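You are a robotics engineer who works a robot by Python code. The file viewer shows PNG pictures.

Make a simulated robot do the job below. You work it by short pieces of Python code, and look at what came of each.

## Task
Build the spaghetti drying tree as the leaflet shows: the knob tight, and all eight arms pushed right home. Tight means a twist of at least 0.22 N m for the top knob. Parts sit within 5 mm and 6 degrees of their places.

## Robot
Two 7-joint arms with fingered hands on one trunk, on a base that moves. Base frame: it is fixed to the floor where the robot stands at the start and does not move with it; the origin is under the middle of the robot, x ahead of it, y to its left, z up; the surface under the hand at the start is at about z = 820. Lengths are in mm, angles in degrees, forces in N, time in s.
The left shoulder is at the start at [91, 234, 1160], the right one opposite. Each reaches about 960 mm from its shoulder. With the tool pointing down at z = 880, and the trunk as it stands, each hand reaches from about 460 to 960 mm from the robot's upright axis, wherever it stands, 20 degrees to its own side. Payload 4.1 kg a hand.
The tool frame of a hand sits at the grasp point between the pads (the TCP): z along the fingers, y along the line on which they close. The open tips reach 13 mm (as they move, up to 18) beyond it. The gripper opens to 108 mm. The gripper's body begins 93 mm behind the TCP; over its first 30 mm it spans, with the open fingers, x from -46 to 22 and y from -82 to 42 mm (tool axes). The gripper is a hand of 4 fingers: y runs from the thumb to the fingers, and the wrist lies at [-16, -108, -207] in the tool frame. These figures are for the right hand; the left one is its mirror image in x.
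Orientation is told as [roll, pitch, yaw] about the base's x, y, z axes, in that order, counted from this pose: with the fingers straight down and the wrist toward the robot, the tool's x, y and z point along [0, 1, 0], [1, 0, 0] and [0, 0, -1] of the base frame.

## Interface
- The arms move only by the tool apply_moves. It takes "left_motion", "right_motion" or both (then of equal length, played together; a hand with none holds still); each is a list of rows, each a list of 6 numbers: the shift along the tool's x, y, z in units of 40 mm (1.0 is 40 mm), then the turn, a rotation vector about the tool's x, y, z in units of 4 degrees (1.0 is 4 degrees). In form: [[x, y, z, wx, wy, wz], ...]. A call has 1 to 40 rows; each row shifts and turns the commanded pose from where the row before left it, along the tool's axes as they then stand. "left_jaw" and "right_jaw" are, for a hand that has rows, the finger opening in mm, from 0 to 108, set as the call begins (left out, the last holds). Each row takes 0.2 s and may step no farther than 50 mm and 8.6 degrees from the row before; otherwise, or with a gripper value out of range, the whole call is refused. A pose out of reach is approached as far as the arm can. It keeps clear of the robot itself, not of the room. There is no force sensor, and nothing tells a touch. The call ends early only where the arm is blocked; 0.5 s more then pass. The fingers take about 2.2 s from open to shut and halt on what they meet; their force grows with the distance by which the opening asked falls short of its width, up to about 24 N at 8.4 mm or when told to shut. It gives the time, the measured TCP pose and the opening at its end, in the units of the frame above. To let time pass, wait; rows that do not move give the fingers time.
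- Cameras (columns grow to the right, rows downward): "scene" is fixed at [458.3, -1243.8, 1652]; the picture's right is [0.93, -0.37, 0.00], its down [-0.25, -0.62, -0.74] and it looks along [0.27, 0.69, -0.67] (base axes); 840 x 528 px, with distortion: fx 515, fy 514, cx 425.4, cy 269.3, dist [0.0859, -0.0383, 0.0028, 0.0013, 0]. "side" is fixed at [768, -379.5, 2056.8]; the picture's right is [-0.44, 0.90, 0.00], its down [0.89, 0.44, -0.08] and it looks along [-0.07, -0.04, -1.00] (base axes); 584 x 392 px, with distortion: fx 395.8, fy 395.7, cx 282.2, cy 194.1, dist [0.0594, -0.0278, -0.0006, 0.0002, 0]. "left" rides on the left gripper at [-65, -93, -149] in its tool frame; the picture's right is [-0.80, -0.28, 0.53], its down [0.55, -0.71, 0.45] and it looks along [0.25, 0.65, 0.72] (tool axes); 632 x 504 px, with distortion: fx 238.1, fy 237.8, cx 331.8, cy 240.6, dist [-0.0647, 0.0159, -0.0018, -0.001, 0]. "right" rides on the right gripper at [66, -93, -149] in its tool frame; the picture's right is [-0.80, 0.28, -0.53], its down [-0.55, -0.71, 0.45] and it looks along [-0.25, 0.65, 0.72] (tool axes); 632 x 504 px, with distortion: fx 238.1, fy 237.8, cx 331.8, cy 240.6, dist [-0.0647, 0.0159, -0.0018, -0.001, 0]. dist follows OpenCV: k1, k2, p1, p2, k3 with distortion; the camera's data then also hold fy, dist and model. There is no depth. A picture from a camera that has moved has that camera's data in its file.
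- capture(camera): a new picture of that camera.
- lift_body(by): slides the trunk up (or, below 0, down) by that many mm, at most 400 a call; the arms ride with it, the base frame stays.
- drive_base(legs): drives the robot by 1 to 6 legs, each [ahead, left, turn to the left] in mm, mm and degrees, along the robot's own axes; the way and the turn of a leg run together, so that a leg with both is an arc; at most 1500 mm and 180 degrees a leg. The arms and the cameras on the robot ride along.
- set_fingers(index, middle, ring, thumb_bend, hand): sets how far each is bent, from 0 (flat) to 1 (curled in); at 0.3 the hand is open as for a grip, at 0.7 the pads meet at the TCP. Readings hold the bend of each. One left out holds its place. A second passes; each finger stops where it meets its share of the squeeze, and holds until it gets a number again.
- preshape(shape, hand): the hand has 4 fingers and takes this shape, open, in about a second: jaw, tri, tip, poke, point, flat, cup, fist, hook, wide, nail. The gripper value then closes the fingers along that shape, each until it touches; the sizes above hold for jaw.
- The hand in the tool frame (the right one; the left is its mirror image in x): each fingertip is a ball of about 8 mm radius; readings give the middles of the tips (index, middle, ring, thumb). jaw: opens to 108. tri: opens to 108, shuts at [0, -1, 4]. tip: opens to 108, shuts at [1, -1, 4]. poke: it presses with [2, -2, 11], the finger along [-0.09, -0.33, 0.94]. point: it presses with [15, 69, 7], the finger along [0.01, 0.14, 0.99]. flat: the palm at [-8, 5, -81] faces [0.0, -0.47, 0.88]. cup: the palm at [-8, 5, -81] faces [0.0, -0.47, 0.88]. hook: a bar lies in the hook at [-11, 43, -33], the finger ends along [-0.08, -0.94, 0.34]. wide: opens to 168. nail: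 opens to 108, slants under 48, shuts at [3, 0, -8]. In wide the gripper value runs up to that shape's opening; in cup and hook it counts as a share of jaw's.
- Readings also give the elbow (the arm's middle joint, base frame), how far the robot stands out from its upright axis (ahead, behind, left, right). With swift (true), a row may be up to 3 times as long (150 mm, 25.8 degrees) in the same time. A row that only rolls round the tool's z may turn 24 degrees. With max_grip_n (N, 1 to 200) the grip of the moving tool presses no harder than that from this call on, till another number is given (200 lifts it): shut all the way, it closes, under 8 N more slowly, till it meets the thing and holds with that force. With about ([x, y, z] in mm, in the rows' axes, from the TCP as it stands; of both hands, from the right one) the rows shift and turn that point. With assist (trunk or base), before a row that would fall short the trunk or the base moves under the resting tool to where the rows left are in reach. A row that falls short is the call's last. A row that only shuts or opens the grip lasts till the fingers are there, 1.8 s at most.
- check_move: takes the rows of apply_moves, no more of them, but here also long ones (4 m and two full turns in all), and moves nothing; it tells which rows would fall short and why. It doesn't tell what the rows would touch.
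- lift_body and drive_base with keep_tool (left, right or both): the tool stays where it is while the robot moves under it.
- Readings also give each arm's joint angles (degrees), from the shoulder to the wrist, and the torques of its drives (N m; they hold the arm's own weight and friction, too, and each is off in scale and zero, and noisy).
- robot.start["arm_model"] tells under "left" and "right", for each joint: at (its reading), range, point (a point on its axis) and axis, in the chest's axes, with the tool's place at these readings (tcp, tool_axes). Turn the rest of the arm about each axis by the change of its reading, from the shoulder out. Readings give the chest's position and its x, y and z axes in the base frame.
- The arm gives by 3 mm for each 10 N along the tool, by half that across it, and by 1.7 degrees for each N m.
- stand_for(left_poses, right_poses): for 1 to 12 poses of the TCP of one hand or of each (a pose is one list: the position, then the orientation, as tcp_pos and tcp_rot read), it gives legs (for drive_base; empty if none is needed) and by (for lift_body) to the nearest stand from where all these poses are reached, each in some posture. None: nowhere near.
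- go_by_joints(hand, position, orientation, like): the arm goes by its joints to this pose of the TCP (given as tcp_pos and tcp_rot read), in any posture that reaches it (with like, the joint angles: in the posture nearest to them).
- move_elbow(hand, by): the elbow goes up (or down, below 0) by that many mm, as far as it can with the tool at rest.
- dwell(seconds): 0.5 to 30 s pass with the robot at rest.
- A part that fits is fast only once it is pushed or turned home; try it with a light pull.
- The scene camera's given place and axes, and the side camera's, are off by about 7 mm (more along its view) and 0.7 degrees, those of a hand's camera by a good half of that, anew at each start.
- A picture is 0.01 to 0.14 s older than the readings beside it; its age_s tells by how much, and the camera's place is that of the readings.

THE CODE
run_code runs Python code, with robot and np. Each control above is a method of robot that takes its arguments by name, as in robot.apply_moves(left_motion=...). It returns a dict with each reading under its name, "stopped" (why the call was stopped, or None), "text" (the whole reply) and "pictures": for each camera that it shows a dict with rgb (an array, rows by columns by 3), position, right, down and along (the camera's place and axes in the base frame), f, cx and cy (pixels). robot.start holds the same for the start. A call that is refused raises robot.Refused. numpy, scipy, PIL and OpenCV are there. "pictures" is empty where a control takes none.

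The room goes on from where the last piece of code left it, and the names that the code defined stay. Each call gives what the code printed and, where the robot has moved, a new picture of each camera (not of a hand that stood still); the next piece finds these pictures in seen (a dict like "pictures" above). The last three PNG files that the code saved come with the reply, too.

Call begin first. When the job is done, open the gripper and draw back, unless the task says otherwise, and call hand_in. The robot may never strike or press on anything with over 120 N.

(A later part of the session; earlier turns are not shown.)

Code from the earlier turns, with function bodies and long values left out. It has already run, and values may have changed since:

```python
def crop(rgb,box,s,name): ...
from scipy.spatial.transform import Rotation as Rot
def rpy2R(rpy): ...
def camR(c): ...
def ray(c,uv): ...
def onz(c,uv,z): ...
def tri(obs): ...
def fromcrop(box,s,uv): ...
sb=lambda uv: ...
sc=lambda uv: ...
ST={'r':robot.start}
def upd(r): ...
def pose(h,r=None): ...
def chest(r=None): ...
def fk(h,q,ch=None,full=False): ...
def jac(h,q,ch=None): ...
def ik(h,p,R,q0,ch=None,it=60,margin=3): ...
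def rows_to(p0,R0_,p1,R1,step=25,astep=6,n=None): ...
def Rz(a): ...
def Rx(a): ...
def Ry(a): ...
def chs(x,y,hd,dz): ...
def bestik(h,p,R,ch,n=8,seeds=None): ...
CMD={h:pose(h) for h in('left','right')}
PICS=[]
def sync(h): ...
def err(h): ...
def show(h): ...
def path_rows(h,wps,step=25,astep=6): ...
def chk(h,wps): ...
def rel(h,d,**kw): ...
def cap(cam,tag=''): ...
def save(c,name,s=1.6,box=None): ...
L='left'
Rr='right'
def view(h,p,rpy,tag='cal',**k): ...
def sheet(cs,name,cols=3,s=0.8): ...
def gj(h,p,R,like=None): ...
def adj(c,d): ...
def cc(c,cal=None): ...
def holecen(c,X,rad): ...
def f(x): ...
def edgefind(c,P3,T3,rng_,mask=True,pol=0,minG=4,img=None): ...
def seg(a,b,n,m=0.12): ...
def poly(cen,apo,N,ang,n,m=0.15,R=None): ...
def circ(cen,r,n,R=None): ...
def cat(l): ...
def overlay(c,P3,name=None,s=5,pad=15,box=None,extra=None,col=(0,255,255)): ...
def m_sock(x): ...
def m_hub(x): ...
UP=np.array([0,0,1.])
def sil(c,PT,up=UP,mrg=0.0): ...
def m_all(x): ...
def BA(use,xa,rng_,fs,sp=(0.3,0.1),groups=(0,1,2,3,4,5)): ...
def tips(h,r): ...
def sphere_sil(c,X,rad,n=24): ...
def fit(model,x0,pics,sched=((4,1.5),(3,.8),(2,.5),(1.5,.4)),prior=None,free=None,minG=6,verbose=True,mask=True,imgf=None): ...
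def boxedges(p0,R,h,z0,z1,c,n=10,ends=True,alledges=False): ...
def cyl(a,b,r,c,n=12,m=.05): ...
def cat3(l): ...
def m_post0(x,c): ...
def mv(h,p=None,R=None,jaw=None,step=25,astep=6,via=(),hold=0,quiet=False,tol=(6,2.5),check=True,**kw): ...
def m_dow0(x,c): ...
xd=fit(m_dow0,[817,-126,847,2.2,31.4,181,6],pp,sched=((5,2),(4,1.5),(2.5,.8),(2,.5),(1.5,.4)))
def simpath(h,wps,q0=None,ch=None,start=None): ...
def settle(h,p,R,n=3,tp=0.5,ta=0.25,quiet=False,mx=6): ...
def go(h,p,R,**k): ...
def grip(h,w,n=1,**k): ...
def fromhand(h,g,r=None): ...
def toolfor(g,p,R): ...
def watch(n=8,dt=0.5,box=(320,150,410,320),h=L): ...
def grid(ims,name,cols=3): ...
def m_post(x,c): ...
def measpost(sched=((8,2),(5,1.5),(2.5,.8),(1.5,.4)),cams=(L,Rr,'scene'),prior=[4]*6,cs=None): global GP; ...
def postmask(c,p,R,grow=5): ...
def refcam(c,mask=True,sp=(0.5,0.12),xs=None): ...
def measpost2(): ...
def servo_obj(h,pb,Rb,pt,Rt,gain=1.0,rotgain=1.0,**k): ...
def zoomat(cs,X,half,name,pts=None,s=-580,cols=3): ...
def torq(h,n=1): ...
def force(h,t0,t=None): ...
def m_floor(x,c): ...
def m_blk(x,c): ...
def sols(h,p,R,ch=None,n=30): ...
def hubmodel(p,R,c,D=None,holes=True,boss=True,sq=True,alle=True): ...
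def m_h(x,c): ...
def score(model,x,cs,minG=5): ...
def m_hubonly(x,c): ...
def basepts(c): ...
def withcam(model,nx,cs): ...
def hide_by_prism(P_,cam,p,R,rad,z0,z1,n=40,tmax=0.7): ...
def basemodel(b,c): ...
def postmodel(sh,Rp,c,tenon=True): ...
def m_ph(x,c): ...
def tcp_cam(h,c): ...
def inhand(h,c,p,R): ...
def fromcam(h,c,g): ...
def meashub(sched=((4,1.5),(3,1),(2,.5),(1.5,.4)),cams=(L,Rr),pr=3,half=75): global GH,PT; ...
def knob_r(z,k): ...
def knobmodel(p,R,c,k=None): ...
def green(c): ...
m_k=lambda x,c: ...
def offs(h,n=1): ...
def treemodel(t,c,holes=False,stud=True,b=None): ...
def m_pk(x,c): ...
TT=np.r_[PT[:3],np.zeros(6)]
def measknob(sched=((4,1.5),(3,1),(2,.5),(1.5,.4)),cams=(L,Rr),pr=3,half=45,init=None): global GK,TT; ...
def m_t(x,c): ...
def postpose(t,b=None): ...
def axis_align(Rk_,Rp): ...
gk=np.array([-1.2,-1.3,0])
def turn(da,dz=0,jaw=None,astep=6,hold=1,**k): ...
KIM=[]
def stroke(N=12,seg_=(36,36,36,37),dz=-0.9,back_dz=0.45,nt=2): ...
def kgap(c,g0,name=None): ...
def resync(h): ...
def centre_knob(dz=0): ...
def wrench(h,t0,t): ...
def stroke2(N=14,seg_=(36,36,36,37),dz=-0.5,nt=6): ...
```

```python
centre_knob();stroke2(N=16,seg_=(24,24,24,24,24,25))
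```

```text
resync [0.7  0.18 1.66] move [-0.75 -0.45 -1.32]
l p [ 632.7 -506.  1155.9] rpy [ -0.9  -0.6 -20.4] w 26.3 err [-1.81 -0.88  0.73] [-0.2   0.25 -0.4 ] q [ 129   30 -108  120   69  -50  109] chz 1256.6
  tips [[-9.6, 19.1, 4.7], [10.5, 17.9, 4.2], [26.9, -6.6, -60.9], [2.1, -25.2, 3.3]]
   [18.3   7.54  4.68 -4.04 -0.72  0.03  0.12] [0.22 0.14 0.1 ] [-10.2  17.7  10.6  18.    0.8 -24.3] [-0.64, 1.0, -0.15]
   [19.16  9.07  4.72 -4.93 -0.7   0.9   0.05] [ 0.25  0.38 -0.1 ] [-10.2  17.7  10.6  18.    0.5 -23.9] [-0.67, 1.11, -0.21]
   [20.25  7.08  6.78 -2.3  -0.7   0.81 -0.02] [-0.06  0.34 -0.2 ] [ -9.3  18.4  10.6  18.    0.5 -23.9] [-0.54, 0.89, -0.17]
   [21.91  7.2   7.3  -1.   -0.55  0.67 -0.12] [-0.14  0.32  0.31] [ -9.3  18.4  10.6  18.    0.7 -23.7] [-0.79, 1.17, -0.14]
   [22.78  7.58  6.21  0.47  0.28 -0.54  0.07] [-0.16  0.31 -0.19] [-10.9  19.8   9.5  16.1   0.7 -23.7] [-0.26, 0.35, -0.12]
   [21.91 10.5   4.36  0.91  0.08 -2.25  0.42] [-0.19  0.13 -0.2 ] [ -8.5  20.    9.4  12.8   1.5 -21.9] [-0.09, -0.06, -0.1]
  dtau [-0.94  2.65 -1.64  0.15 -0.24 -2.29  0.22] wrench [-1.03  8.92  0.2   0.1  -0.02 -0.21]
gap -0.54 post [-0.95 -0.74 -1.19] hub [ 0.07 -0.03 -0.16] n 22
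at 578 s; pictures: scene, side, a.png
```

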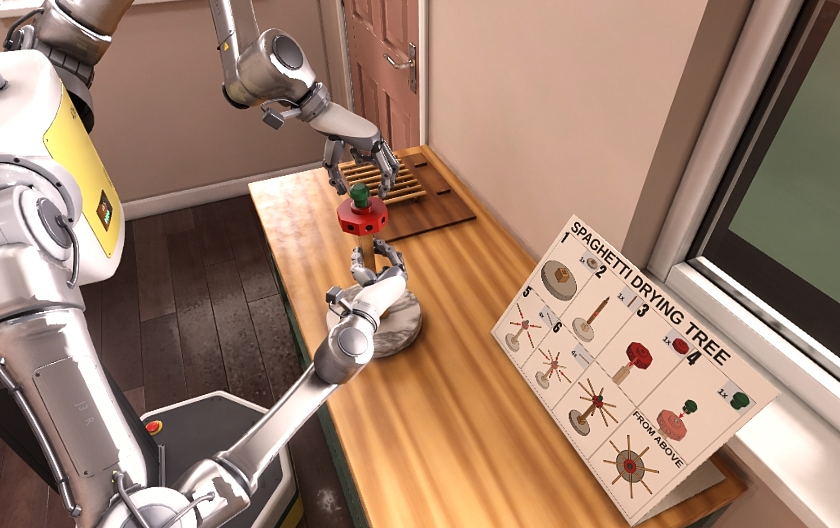

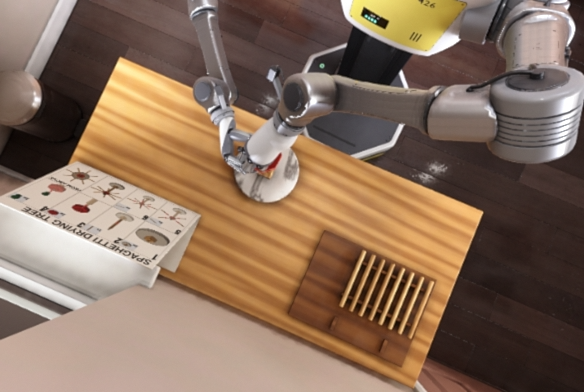

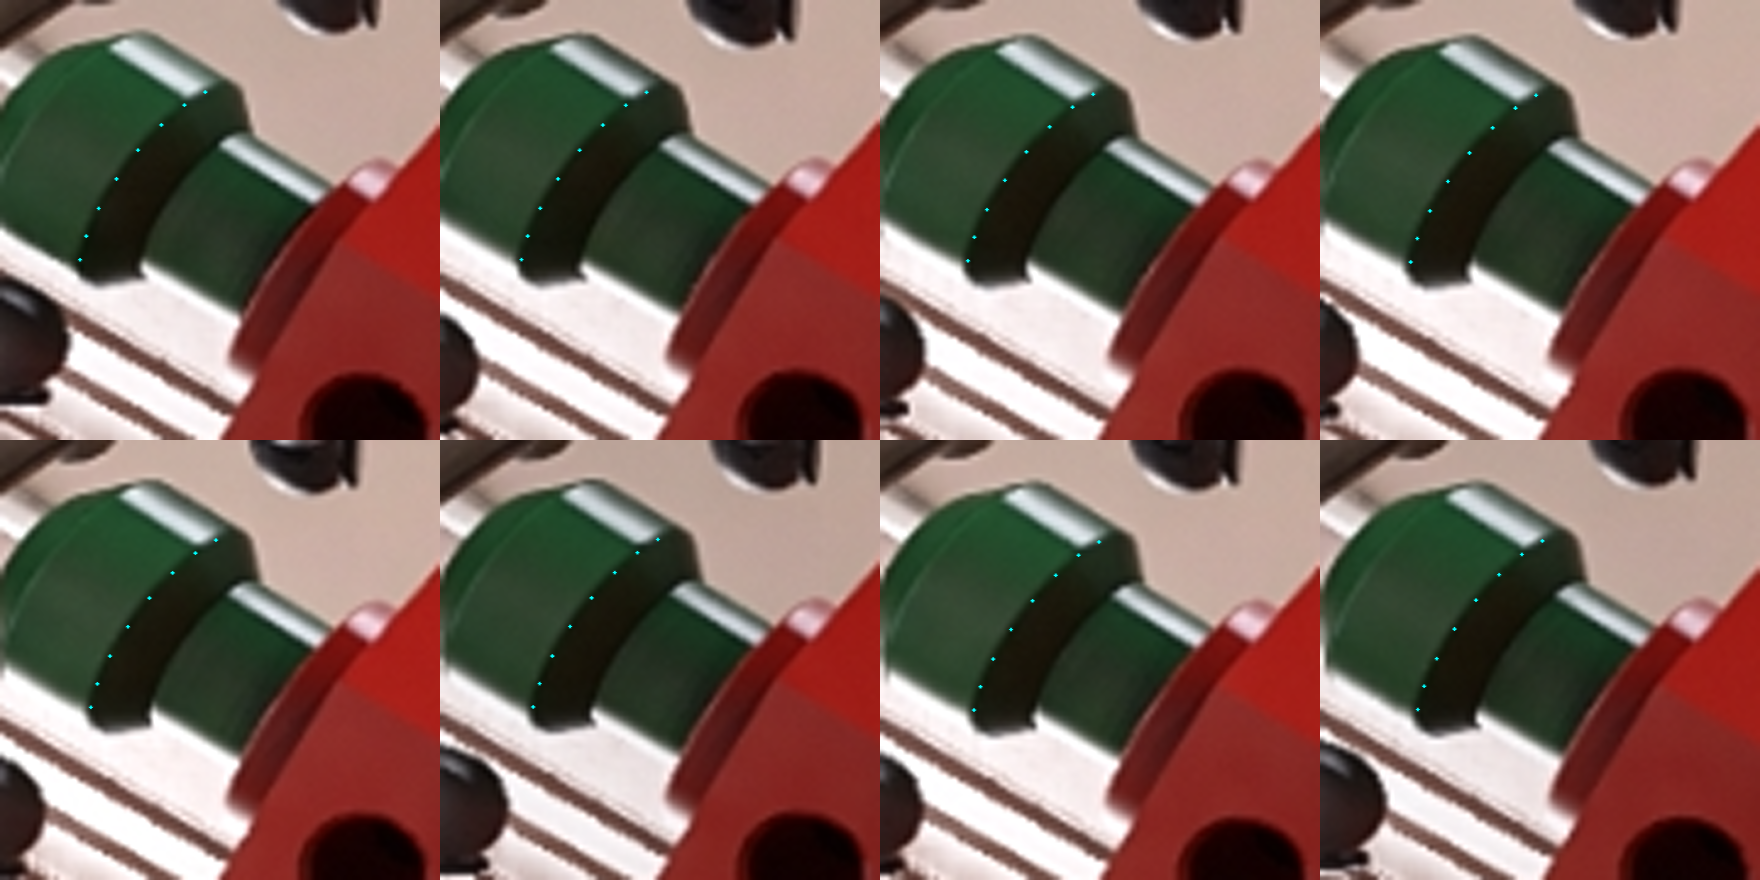

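```python
grip(Rr,0,max_grip_n=15)
turn(-40,0,hold=2);upd(robot.move_elbow(hand=L,by=-50));centre_knob()
def tight(n=5,da=7,N=200,stop=0.36):
    base=[]
    for i in range(n):
        turn(-da,quiet=True);base.append(torq(L,4))
    turn(n*da,quiet=True,hold=2);centre_knob()
    grip(L,0,max_grip_n=N);upd(robot.dwell(seconds=0.8));k=0
    for i in range(n):
        turn(-da,quiet=True);t=torq(L,4);w=wrench(L,base[i],t);k+=1
        print('  ',(i+1)*da,t-base[i],'W',w,np.array(ST['r']['left_fingertips'])[[0,1,3],:2].ravel())
        if w[5]<-stop or np.hypot(w[0],w[1])>13: break
    t1=torq(L,8);upd(robot.apply_moves(left_motion=[[0]*6],left_jaw=54.));upd(robot.dwell(seconds=.5));t0=torq(L,8)
    print('  release dtau',t1-t0,'wrench',wrench(L,t0,t1))
    turn(k*da,quiet=True,hold=2)
    g,im=kgap(cap(Rr,'gap'),ST['g'])
tight()
```

```text
r p [ 636.8 -510.4 1025.5] rpy [90.2  0.2  0.5] w 14.7 err [-0.79  0.28 -0.3 ] [ 0.41  0.27 -0.1 ] q [  7  53 -36 112 -15  15 151] chz 1256.4
  tips [[10.0, 12.2, 3.8], [-8.7, 12.9, 3.9], [-26.6, -5.0, -70.6], [-0.9, -20.6, 2.8]]
l p [ 637.7 -504.8 1154.3] rpy [  0.   -0.7 -60.5] w 54.3 err [ 3.14  1.53 -0.39] [ 0.24  0.16 -0.49] q [ 130   34 -116  117   74  -17   67] chz 1256.4
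resync [1.18 1.1  0.19] move [-1.35 -1.02  0.23]
resync [-1.44 -0.25  1.06] move [ 1.44  0.25 -1.06]
l p [ 635.2 -505.1 1155. ] rpy [  0.   -0.9 -60.4] w 26.0 err [ 0.81  1.15 -0.1 ] [ 0.07  0.06 -0.39] q [ 125   36 -109  117   75  -25   63] chz 1255.9
  tips [[-8.8, 17.6, 5.1], [9.3, 14.6, 4.2], [27.4, -7.8, -60.5], [1.5, -26.5, 2.6]]
   7 [ 1.34  0.95  1.59 -0.69 -0.14  0.82 -0.05] W [-0.13 -0.36  3.42 -0.21  0.25 -0.35] [-10.2  16.9  10.   14.    2.2 -24.1]
   14 [ 0.28 -0.32  1.06  0.34 -0.04  0.55 -0.15] W [-0.84 -0.75  0.8  -0.13  0.13 -0.36] [ -9.4  17.9  10.1  14.7   1.3 -23.9]
  release dtau [ 1.08 -0.3   1.45  0.81 -0.1   0.52 -0.13] wrench [-2.35 -0.16  2.17 -0.03 -0.02 -0.29]
gap -0.59 post [-1.01 -0.92 -1.41] hub [ 0.11 -0.06 -0.23] n 21
at 618 s; pictures: scene, right, left, side
```

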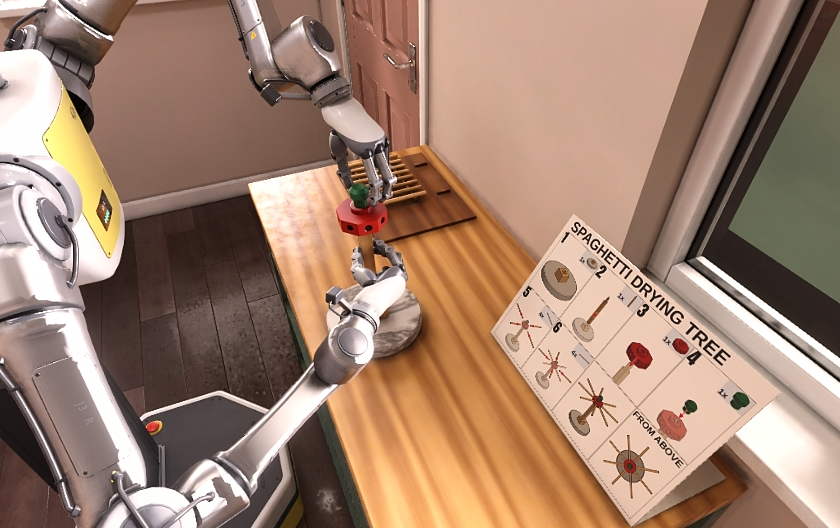

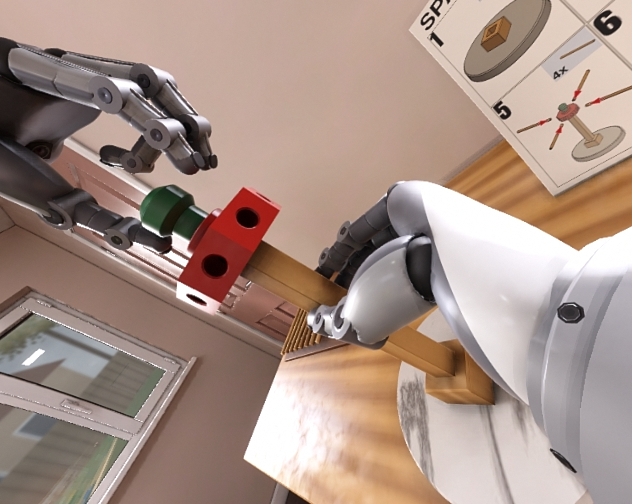

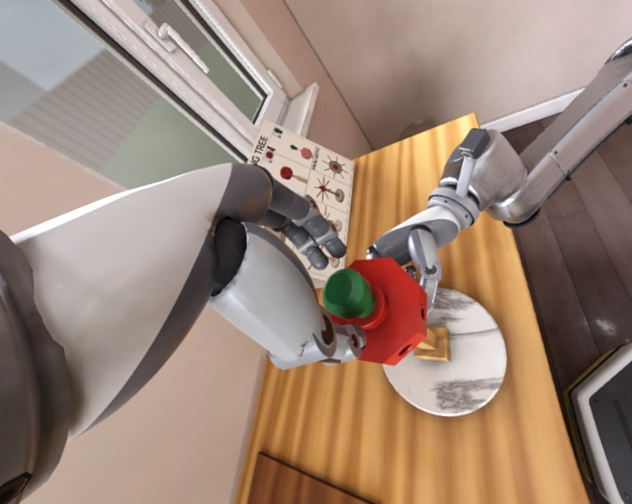

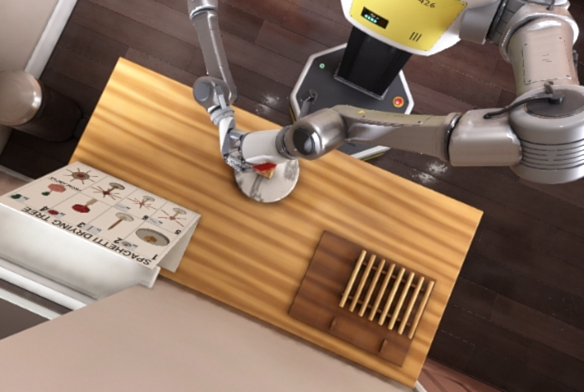

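```python
def tight2(da=18,N=200):
    centre_knob();grip(L,0,max_grip_n=N);upd(robot.dwell(seconds=0.8))
    turn(-da,quiet=True,astep=3,hold=0);t1=torq(L,6);print(np.array(ST['r']['left_fingertips'])[[0,1,3],:2].ravel(),ST['r']['left_joint angles'])
    upd(robot.apply_moves(left_motion=[[0]*6],left_jaw=54.));upd(robot.dwell(seconds=.5));t0=torq(L,8)
    print('  release dtau',t1-t0,'wrench',wrench(L,t0,t1))
    g,im=kgap(cap(Rr,'gap'),ST['g'])
tight2(20)
turn(-25,quiet=True,hold=2)
tight2(20)
```

```text
resync [ 1.3  -0.14 -0.77] move [-1.66  0.26  0.71]
l p [ 634.  -506.9 1155. ] rpy [ -0.2  -1.1 -60.7] w 26.4 err [-0.03 -0.78 -0.05] [-0.21  0.13 -0.7 ] q [ 128   35 -113  117   74  -20   66] chz 1257.1
  tips [[-8.9, 17.9, 4.1], [9.5, 15.9, 5.5], [27.4, -7.0, -61.3], [1.6, -26.5, 3.2]]
[ -8.3  18.4  10.4  14.1   2.1 -24.3] [121.3, 36.1, -102.1, 111.4, 108.6, -24.3, 13.9]
  release dtau [ 0.52 -1.08  1.29  1.54  0.12  0.25 -0.2 ] wrench [-3.14 -0.11  1.05 -0.   -0.01 -0.4 ]
gap -0.75 post [-1.01 -0.93 -1.7 ] hub [ 0.12 -0.08 -0.23] n 21
resync [-1.42 -0.42  0.07] move [ 1.42  0.41 -0.23]
l p [ 633.7 -508.2 1156. ] rpy [   0.8   -0.8 -105.3] w 27.1 err [ 0.53 -1.02  1.11] [-0.13 -0.06 -0.29] q [106  34 -81 100 124 -48 -27] chz 1255.4
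  tips [[-9.3, 19.9, 4.7], [9.0, 13.8, 4.7], [27.3, -7.7, -59.7], [2.3, -28.4, 2.6]]
[ -5.4  19.    9.    5.5   0.3 -21.5] [100.8, 28.5, -72.6, 88.8, 130.3, -65.4, -49.6]
  release dtau [-0.99  0.35 -1.52  2.39  1.01 -2.01  0.25] wrench [-5.81  7.22 -0.56  0.06 -0.08 -0.05]
gap -0.74 post [-1.06 -0.9  -1.72] hub [ 0.09 -0.1  -0.07] n 21
at 646 s; pictures: scene, left, side
```

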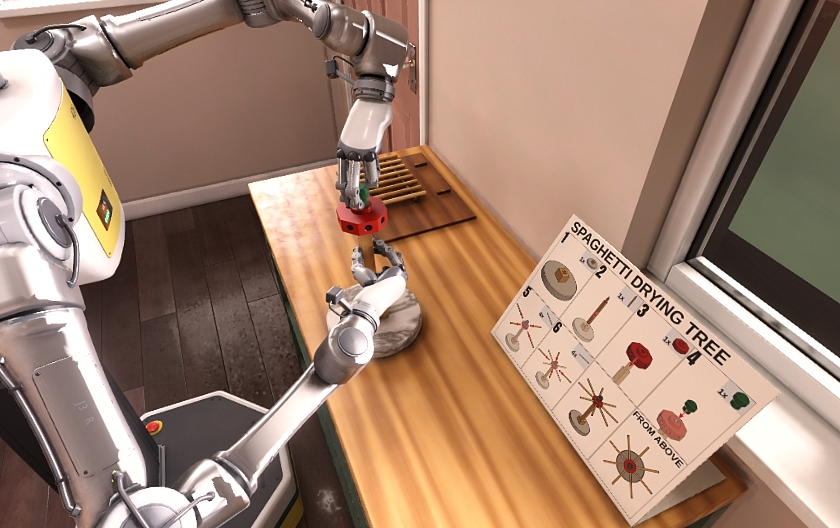

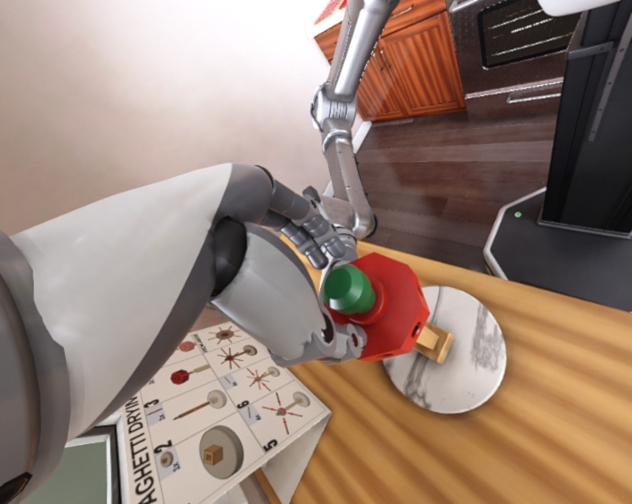

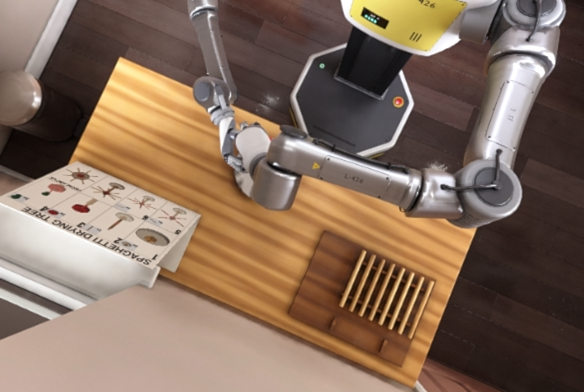

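```python
turn(55,quiet=True,hold=2);tight2(7)
```

```text
resync [ 2.06 -0.16  0.69] move [-2.    0.27 -0.68]
l p [ 634.3 -506.5 1155. ] rpy [  0.2  -0.8 -70.5] w 24.9 err [ 0.33 -0.19  0.11] [ 0.16  0.05 -0.49] q [ 132   33 -116  115   98  -12   37] chz 1256.5
  tips [[-8.4, 16.2, 3.7], [8.1, 16.0, 3.7], [27.0, -8.2, -59.1], [1.9, -27.3, 3.2]]
[ -7.9  18.8   8.9  14.1   1.2 -25.2] [124.6, 35.4, -106.4, 112.8, 105.5, -20.5, 20.8]
  release dtau [-0.51 -1.62  0.23  1.9   0.18  0.06 -0.17] wrench [-2.75 -0.08 -1.49 -0.02 -0.   -0.32]
gap -0.67 post [-1.06 -0.87 -1.76] hub [ 0.08 -0.11 -0.07] n 21
at 661 s; pictures: scene, left, side
```

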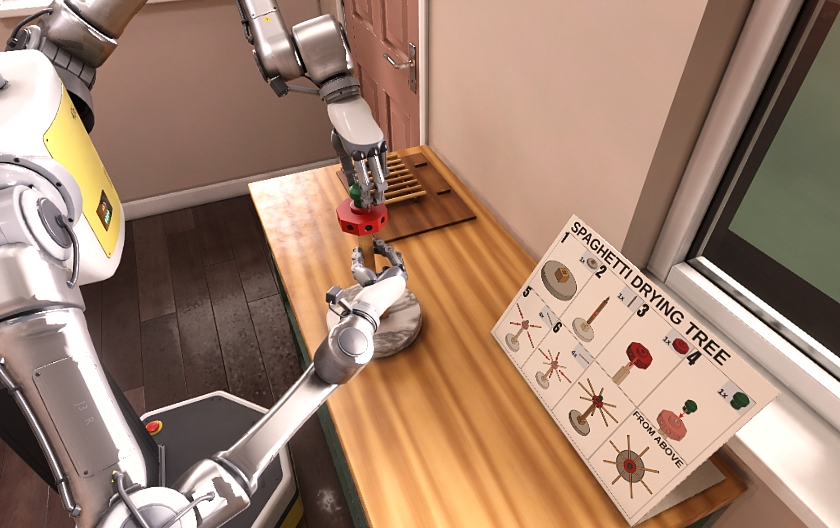

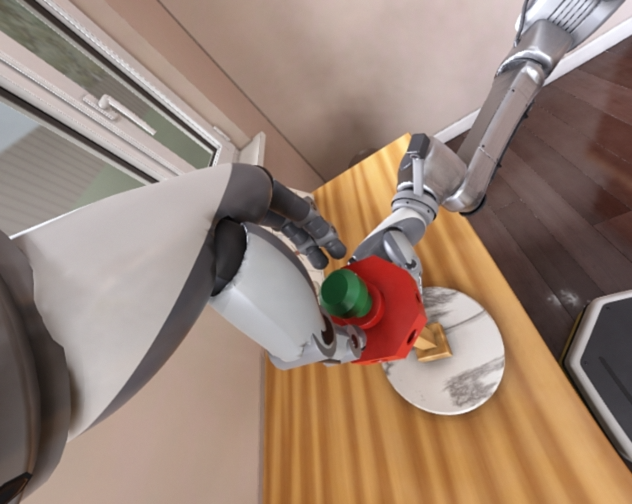

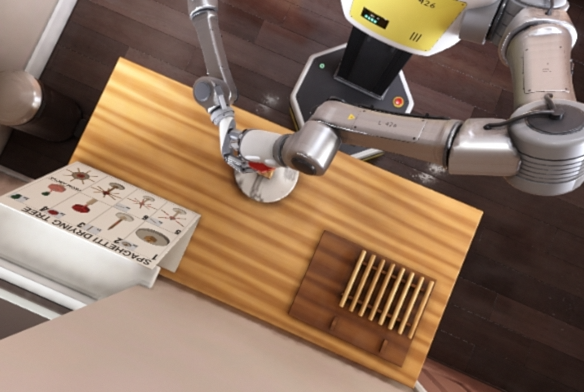

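```python
rel(L,[0,0,60],step=12,hold=1);resync(L)
grip(Rr,0,max_grip_n=10)
c=cap(Rr,'leaf');crop(c['rgb'],(430,0,632,200),7,'a.png')
dd=Rz(xd[3])@np.array([1.,0,0]);de=Rz(xd[3])@np.array([0,1.,0]);DOW=[xd[:3]+de*xd[4]*i for i in range(8)]
Rp0=rpy2R([0,0,xd[3]-90])
q=simpath(L,[((760,-300,1150),Rp0),(DOW[0]+[0,0,80],Rp0)]+[(DOW[i]+[0,0,3.5],Rp0) for i in(0,3,5,6,7)])
HC=np.array([632.5,-505,1107])
for a,yw in[(0,-90),(90,0),(90,-180),(180,-90),(270,0),(270,-180),(45,-45),(135,-135),(225,-45),(315,-135)]:
    u=Rz(a)@np.array([1.,0,0]);print('arm',a,yw)
    simpath(L,[(HC+u*140+[0,0,70],rpy2R([0,0,yw])),(HC+u*90,rpy2R([0,0,yw]))],q0=[90,35,-70,105,95,-60,10],start=(np.array([720,-400,1180.]),rpy2R([0,0,-70])))
```

```text
l p [ 632.1 -506.3 1213. ] rpy [  0.2  -0.8 -77.4] w 53.5 err [-1.76  0.2  -1.89] [ 0.11  0.13 -0.39] q [124  39 -97 110 114 -31  13] chz 1257.0
r p [ 636.8 -510.3 1025.7] rpy [90.3  0.2  0.6] w 11.6 err [-0.79  0.38 -0.1 ] [ 0.51  0.27 -0.  ] q [  7  53 -36 111 -15  15 151] chz 1257.0
  tips [[8.6, 11.6, 4.3], [-9.4, 13.2, 4.3], [-26.6, -5.0, -70.6], [-1.2, -21.0, 4.6]]
[ 760. -300. 1150.] q [ 99.  52. -84.  92. 128. -55. -37.] err 0 margin 35 elbow [ 523.   41. 1394.] wrist [ 772. -191. 1357.]
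[ 815. -129.  929.] q [ 75.  52. -82.  70. 129. -58. -69.] err 0 margin 35 elbow [ 521.   79. 1253.] wrist [ 827.  -20. 1136.]
[ 815. -129.  852.] q [ 70.  46. -82.  62. 128. -56. -75.] err 0 margin 36 elbow [ 526.   59. 1204.] wrist [ 827.  -20. 1059.]
[811. -36. 852.] q [ 67.  49. -78.  54. 130. -64. -86.] err 0 margin 34 elbow [ 511.   83. 1199.] wrist [ 823.   73. 1059.]
[809.  25. 852.] q [ 65.  49. -75.  43. 131. -72. -94.] err 0 margin 33 elbow [ 509.   82. 1192.] wrist [ 821.  134. 1059.]
[808.  56. 852.] q [  65.   46.  -73.   33.  130.  -78. -100.] err 0 margin 31 elbow [ 516.   69. 1185.] wrist [ 820.  165. 1059.]
[807.  87. 852.] q [  61.   39.  -31.   21.   91.  -90. -103.] err 2 margin 19 elbow [ 522.   44. 1159.] wrist [ 815.  194. 1060.]
arm 0 -90
[ 772. -505. 1177.] q [ 95.  23. -62.  71. 107. -68. -23.] err 0 margin 46 elbow [ 578. -131. 1328.] wrist [ 789. -397. 1384.]
[ 722. -505. 1107.] q [ 89.  27. -68.  88. 100. -59. -13.] err 0 margin 49 elbow [ 579.  -93. 1293.] wrist [ 739. -397. 1314.]
arm 90 0
[ 632. -365. 1177.] q [101.  45. -77. 132.  69. -92. 110.] err 0 margin 12 elbow [ 542.   -6. 1396.] wrist [ 524. -349. 1384.]
[ 632. -415. 1107.] q [ 97.  35. -83. 128.  60. -92. 115.] err 0 margin 13 elbow [ 568.  -61. 1353.] wrist [ 524. -399. 1314.]
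arm 90 -180
[ 632. -365. 1177.] q [  93.   29.  -58.   84.  133. -112.  -92.] err 0 margin 3 elbow [ 576.  -87. 1328.] wrist [ 741. -381. 1384.]
[ 632. -415. 1107.] q [  89.   22.  -61.   81.  127. -107.  -94.] err 0 margin 5 elbow [ 581. -129. 1289.] wrist [ 741. -431. 1314.]
arm 180 -90
[ 492. -505. 1177.] q [ 96.  35. -66. 130.  86. -57.  31.] err 0 margin 14 elbow [ 566.  -59. 1358.] wrist [ 509. -397. 1384.]
[ 542. -505. 1107.] q [ 89.  34. -72. 124.  80. -54.  23.] err 0 margin 17 elbow [ 573.  -53. 1306.] wrist [ 559. -397. 1314.]
arm 270 0
[ 632. -645. 1177.] q [113.   4. -78.  88.  72. -91. 108.] err 0 margin 24 elbow [ 529. -285. 1394.] wrist [ 524. -629. 1384.]
[ 632. -595. 1107.] q [106.   9. -84. 100.  66. -89. 115.] err 0 margin 25 elbow [ 555. -240. 1361.] wrist [ 524. -579. 1314.]
arm 270 -180
[ 632. -645. 1177.] q [ 118.  -20.  -54.    5.  119. -112. -117.] err 35 margin 3 elbow [ 440. -417. 1360.] wrist [ 719. -615. 1386.]
[ 632. -595. 1107.] q [ 108.  -14.  -68.   23.  128. -112. -114.] err 20 margin 3 elbow [ 489. -374. 1322.] wrist [ 739. -609. 1315.]
arm 45 -45
[ 731. -406. 1177.] q [ 94.  45. -74. 110.  75. -61.  47.] err 0 margin 34 elbow [ 549.    4. 1357.] wrist [ 666. -318. 1384.]
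[ 696. -441. 1107.] q [ 90.  40. -78. 115.  63. -61.  58.] err 0 margin 29 elbow [ 563.  -17. 1316.] wrist [ 631. -353. 1314.]
arm 135 -135
[ 534. -406. 1177.] q [ 87.  39. -54. 115. 125. -77. -39.] err 0 margin 29 elbow [ 561.  -11. 1313.] wrist [ 622. -341. 1384.]
[ 569. -441. 1107.] q [ 83.  33. -59. 108. 118. -75. -45.] err 0 margin 32 elbow [ 572.  -46. 1271.] wrist [ 657. -376. 1314.]
arm 225 -45
[ 534. -604. 1177.] q [106.  18. -74. 117.  66. -74.  83.] err 0 margin 25 elbow [ 562. -185. 1387.] wrist [ 468. -516. 1384.]
[ 569. -569. 1107.] q [ 98.  22. -81. 119.  57. -70.  82.] err 0 margin 25 elbow [ 576. -146. 1336.] wrist [ 504. -481. 1314.]
arm 315 -135
[ 731. -604. 1177.] q [ 100.   -7.  -28.   31.   90. -102.  -72.] err 22 margin 13 elbow [ 530. -316. 1313.] wrist [ 798. -520. 1381.]
[ 696. -569. 1107.] q [  84.   -4.  -31.   54.   88. -103.  -64.] err 0 margin 12 elbow [ 549. -269. 1223.] wrist [ 784. -504. 1314.]
at 663 s; pictures: scene, left, side, a.png
```

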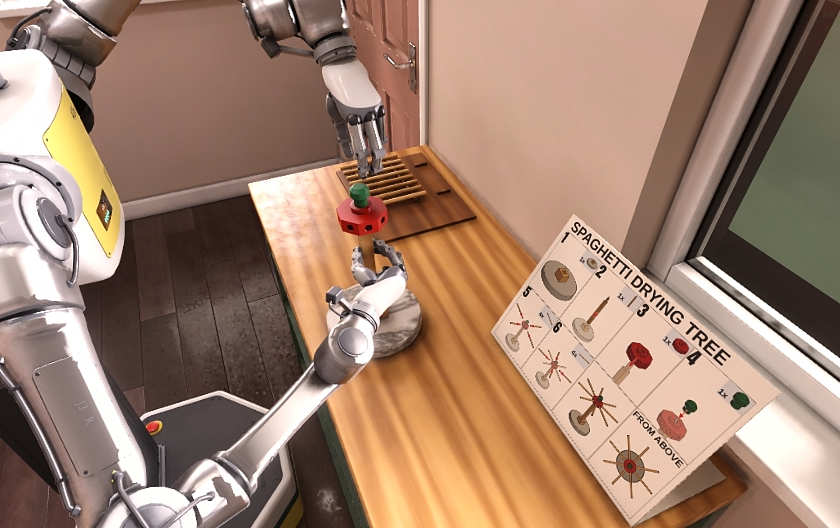

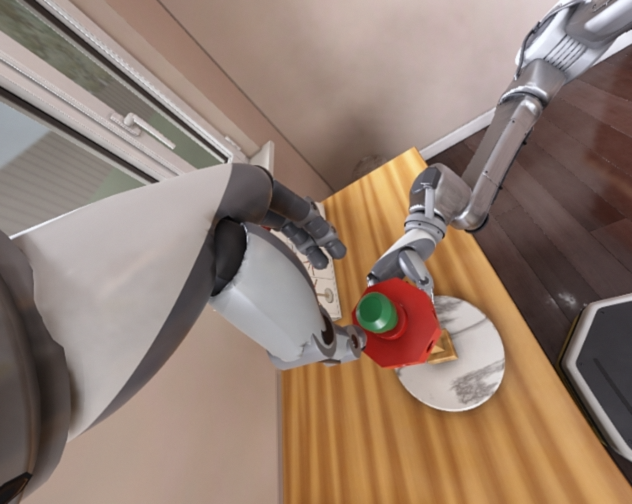

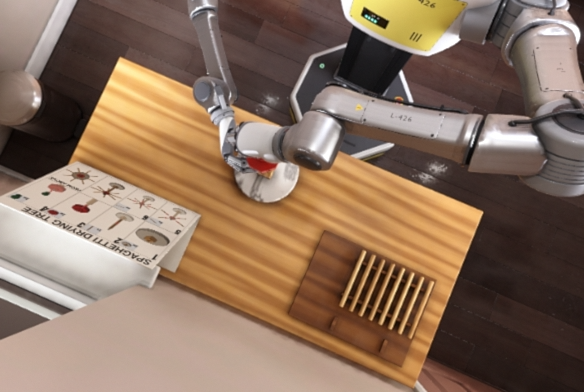

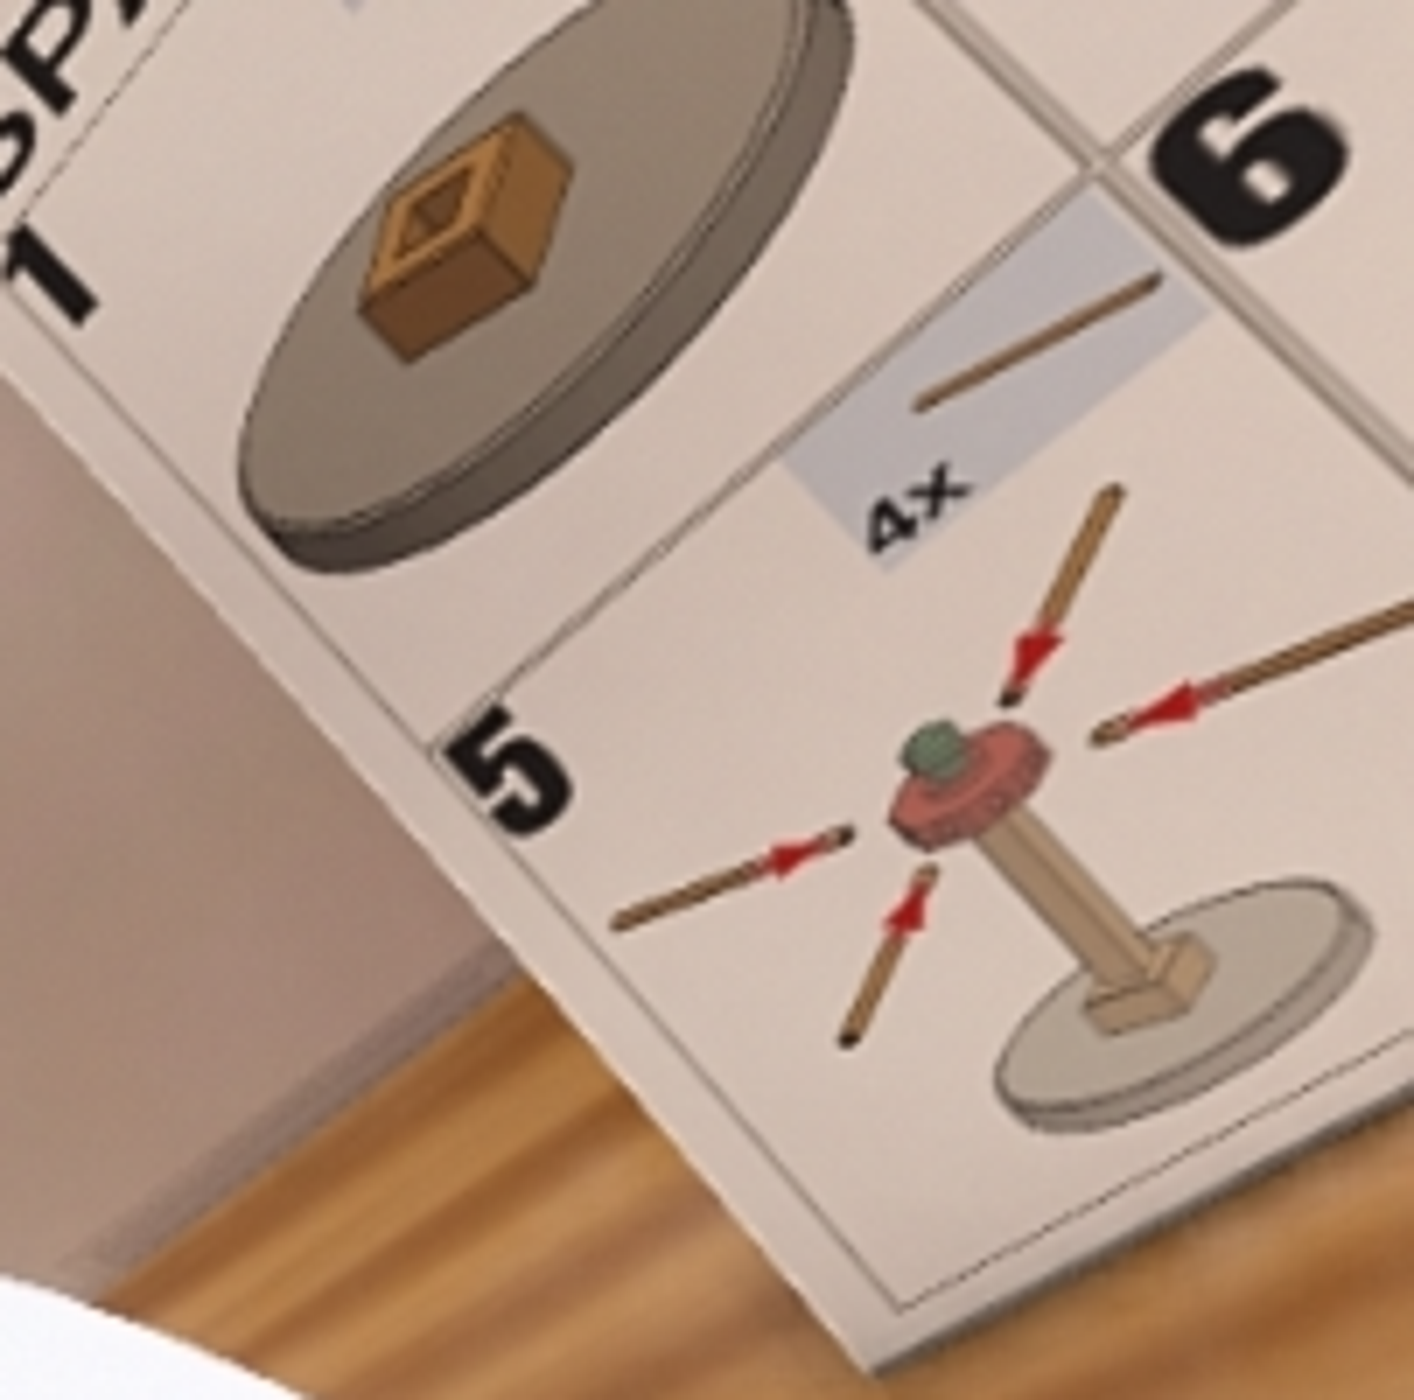

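```python
DL=178.0
def dowmodel(m,d,c,n=36,ends=(1,-1)):
    d=d/np.linalg.norm(d);e=np.cross(UP,d);e/=np.linalg.norm(e);u=np.cross(d,e);cam=cc(c)['position']
    o=[cyl(m-d*DL/2,m+d*DL/2,6.0,c,n,.025)]
    for sg in(1,-1):
        q=m+sg*d*DL/2;v=cam-q;v/=np.linalg.norm(v);facing=v@d*sg>0
        r=5.4
        P_,T=circ(q,r,20,np.c_[e,u,d]);N=(P_-q)/r;s_=np.sqrt(max(1e-6,1-(v@d)**2))
        vis=((N@v)*(1 if facing else -1)<-0.6*s_)&(sg in ends)
        o.append((P_,T,vis))
    return cat3(o)
def meas_tray(i,rng0=4):
    upd(robot.dwell(seconds=.5));c=cap(L,'tray')
    def m(x,c):
        return cat3([dowmodel(DOW[j]+x[:3]+(x[4]*de+x[5]*dd if j==i else 0),Rz(x[3] if j==i else 0)@dd,c,16) for j in range(i,min(8,i+2))])
    x=fit(m,np.zeros(6),[c],sched=((rng0,1.5),(2.5,.8),(1.5,.4)),prior=[2,2,.8,.5,.5,1.],verbose=False)
    o=m(x,c);overlay(c,o[0][o[2]],'a.png',s=-900)
    print('tray fit',x,len(ST['ms'][0][0]))
    return DOW[i]+x[:3]+x[4]*de+x[5]*dd,c
def hover_dowel(i,xg,via=()):
    """xg: tool x of the dowel's middle"""
    p=DOW[i]-Rp0@np.array([xg,-1.5,3.5])
    mv(L,p+[0,0,32],Rp0,jaw=16,via=list(via)+[(p+[0,0,80],Rp0)],hold=2)
    m,c=meas_tray(i)
    tgt=m-Rp0@np.array([xg,-1.5,3.5]);d=tgt-tcp_cam(L,c)[0];print('to go',d,'tips',ST['r']['left_fingertips'])
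    return d
d=hover_dowel(0,3,via=[((760,-300,1150),Rp0)])
```

```text
l p [ 817.4 -130.8  886. ] rpy [ -0.3   0.2 -88.2] w 15.9 err [ 5.26 -0.55  1.68] [ 0.19  0.31 -0.45] q [ 72  48 -81  66 127 -57 -72] chz 1260.7
tray fit [-0.29 -0.   -0.73  0.06 -0.08  0.03] 62
to go [ -5.08   0.17 -33.56] tips [[-10.0, 16.6, 3.5], [8.9, 16.1, 3.3], [27.2, -8.2, -60.5], [-0.3, -17.5, 2.7]]
at 670 s; pictures: scene, left, side, a.png
```

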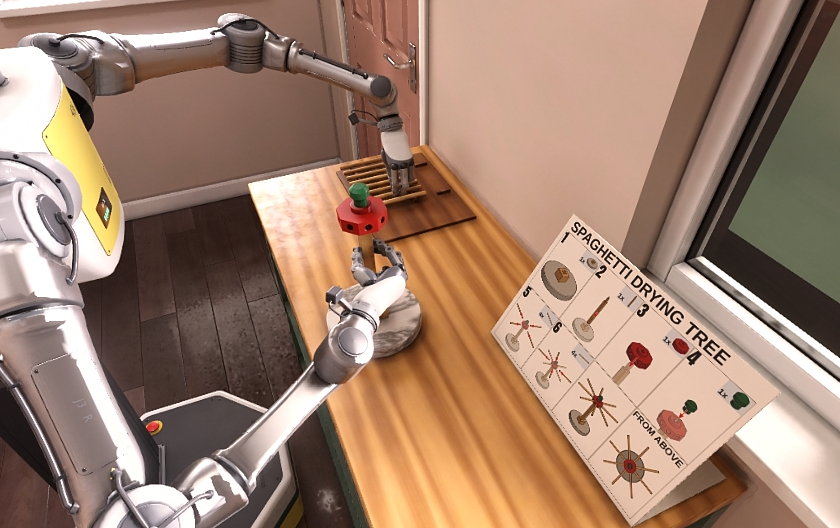

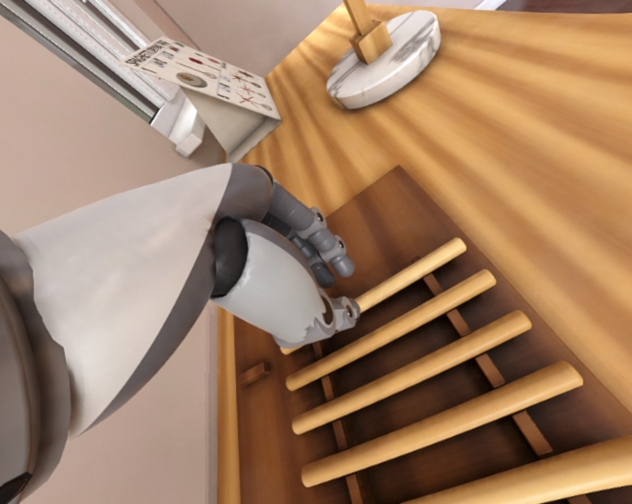

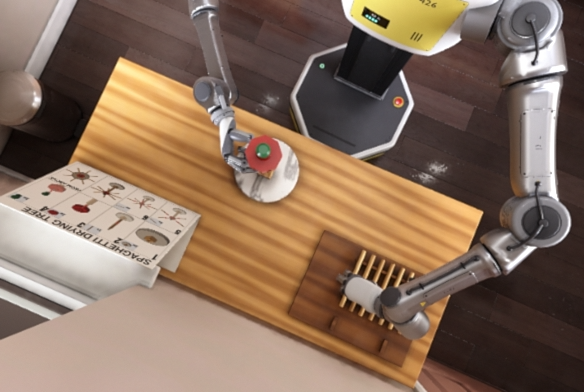

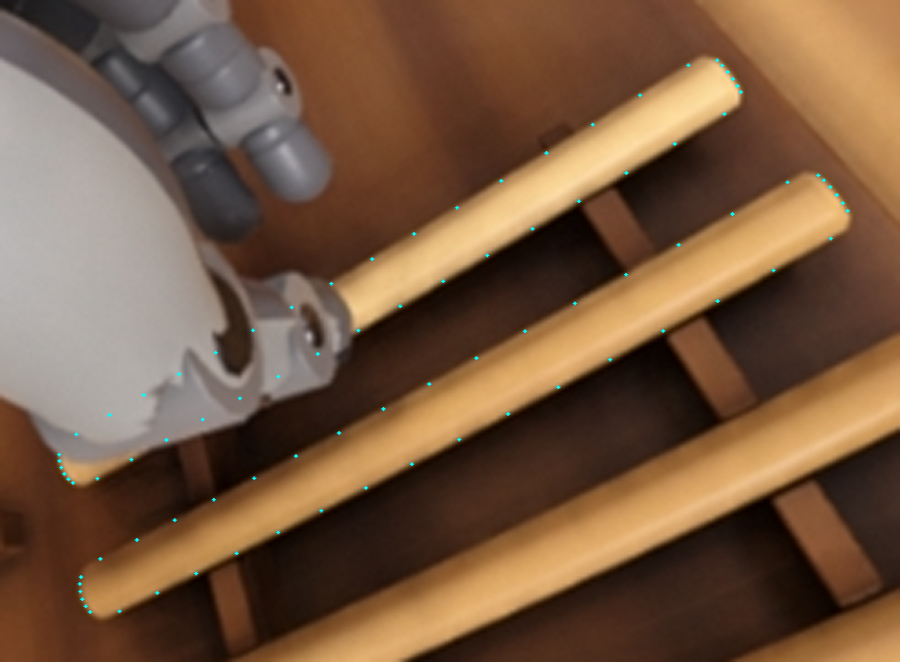

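```python
MC={}
for h in(L,Rr):
    Ms=Rot.from_matrix([camR(c)@pose(h,c['r'])[1] for c in PICS if c['cam']==h]);MC[h]=Ms.mean().as_matrix()
def resync(h):
    c=cap(h);PICS.pop();p=0.5*(tcp_cam(h,c)[0]+pose(h)[0]);R=Rot.from_matrix([camR(c).T@MC[h],pose(h)[1]]).mean().as_matrix()
    o=p-CMD[h][0];CMD[h]=(p,R);return o
def pick(i,d,N=10):
    p0=CMD[L][0].copy();o=resync(L)
    mv(L,CMD[L][0]+d+[0,0,20],Rp0,step=6,hold=2,quiet=True);t0=torq(L,2)
    m,c=meas_tray(i,3);tgt=m-Rp0@np.array([ST['xg'],-1.5,3.5]);d=tgt-tcp_cam(L,c)[0];print('to go',d)
    assert abs(d[1])<3 and abs(d[2]+20)<3.5
    rel(L,d*[1,1,0.6],step=4,hold=2,quiet=True,check=False);F1=force(L,t0)
    assert F1[2]>-4,F1
    rel(L,d*[0,0,0.4],step=3,hold=2,quiet=True,check=False);F2=force(L,t0);print('F',F1,F2)
    assert F2[2]>-4,F2
    c=cap(L,'pre');ST['pre']=c;print('res',tgt-tcp_cam(L,c)[0])
    grip(L,0,max_grip_n=N);upd(robot.dwell(seconds=1.0))
    rel(L,[0,0,30],step=6,hold=2,quiet=True,check=False);upd(robot.dwell(seconds=.5));print('tips',ST['r']['left_fingertips'],ST['r']['left_grip_width'])
    return meas_inhand(ST['xg'])
def m_dh(x,c):
    pt,Rt=tcp_cam(L,c);return dowmodel(pt+Rt@x[:3],Rt@np.array([1,np.tan(np.radians(x[3])),np.tan(np.radians(x[4]))]),c)
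def meas_inhand(xg,c=None):
    global GD
    c=c or cap(L,'inhand');res=[]
    for a,b in((0,0),(3,0),(-3,0),(0,4),(0,-4)):
        x=fit(m_dh,[xg,-2,3.5,a,b],[c],sched=((5,1.5),(2.5,.8),(1.5,.4)),prior=[3,1.5,1.5,4,4],verbose=False);res.append((score(m_dh,x,[c]),x))
    s,x=max(res,key=lambda a:a[0]);GD=x.copy();print('inhand',x,'score',round(s,1))
    o=m_dh(x,c);grid([overlay(ST['pre'],np.array([[0,0,1e5]]),s=3,box=(220,200,500,400)),overlay(c,o[0][o[2]],s=3,box=(220,200,500,400))],'a.png')
    return x
ST['xg']=3
x=pick(0,d)
```

```text
tray fit [ 0.72 -0.44  0.    0.12 -0.07 -0.04] 56
to go [  0.58   0.78 -20.03]
F [0.03 0.33 0.24] [-0.13  0.26 -0.12]
res [ 1.63  1.4  -0.47]
l p [ 812.3 -131.4  852.9] rpy [  0.1   0.2 -87.6] w 7.6 err [-0.44 -1.84  0.87] [ 0.2  -0.09  0.15] q [ 69  47 -81  66 126 -55 -73] chz 1260.7
  tips [[-10.4, 10.5, 3.9], [10.3, 10.9, 3.8], [27.3, -8.4, -64.7], [0.7, -12.4, 2.4]]
tips [[-10.4, 10.5, 3.9], [9.0, 11.3, 3.8], [27.1, -4.1, -70.2], [0.7, -12.4, 2.4]] 6.0
inhand [ 3.04 -1.42  3.99  0.91  1.8 ] score 37.5
at 679 s; pictures: scene, left, side, a.png
```

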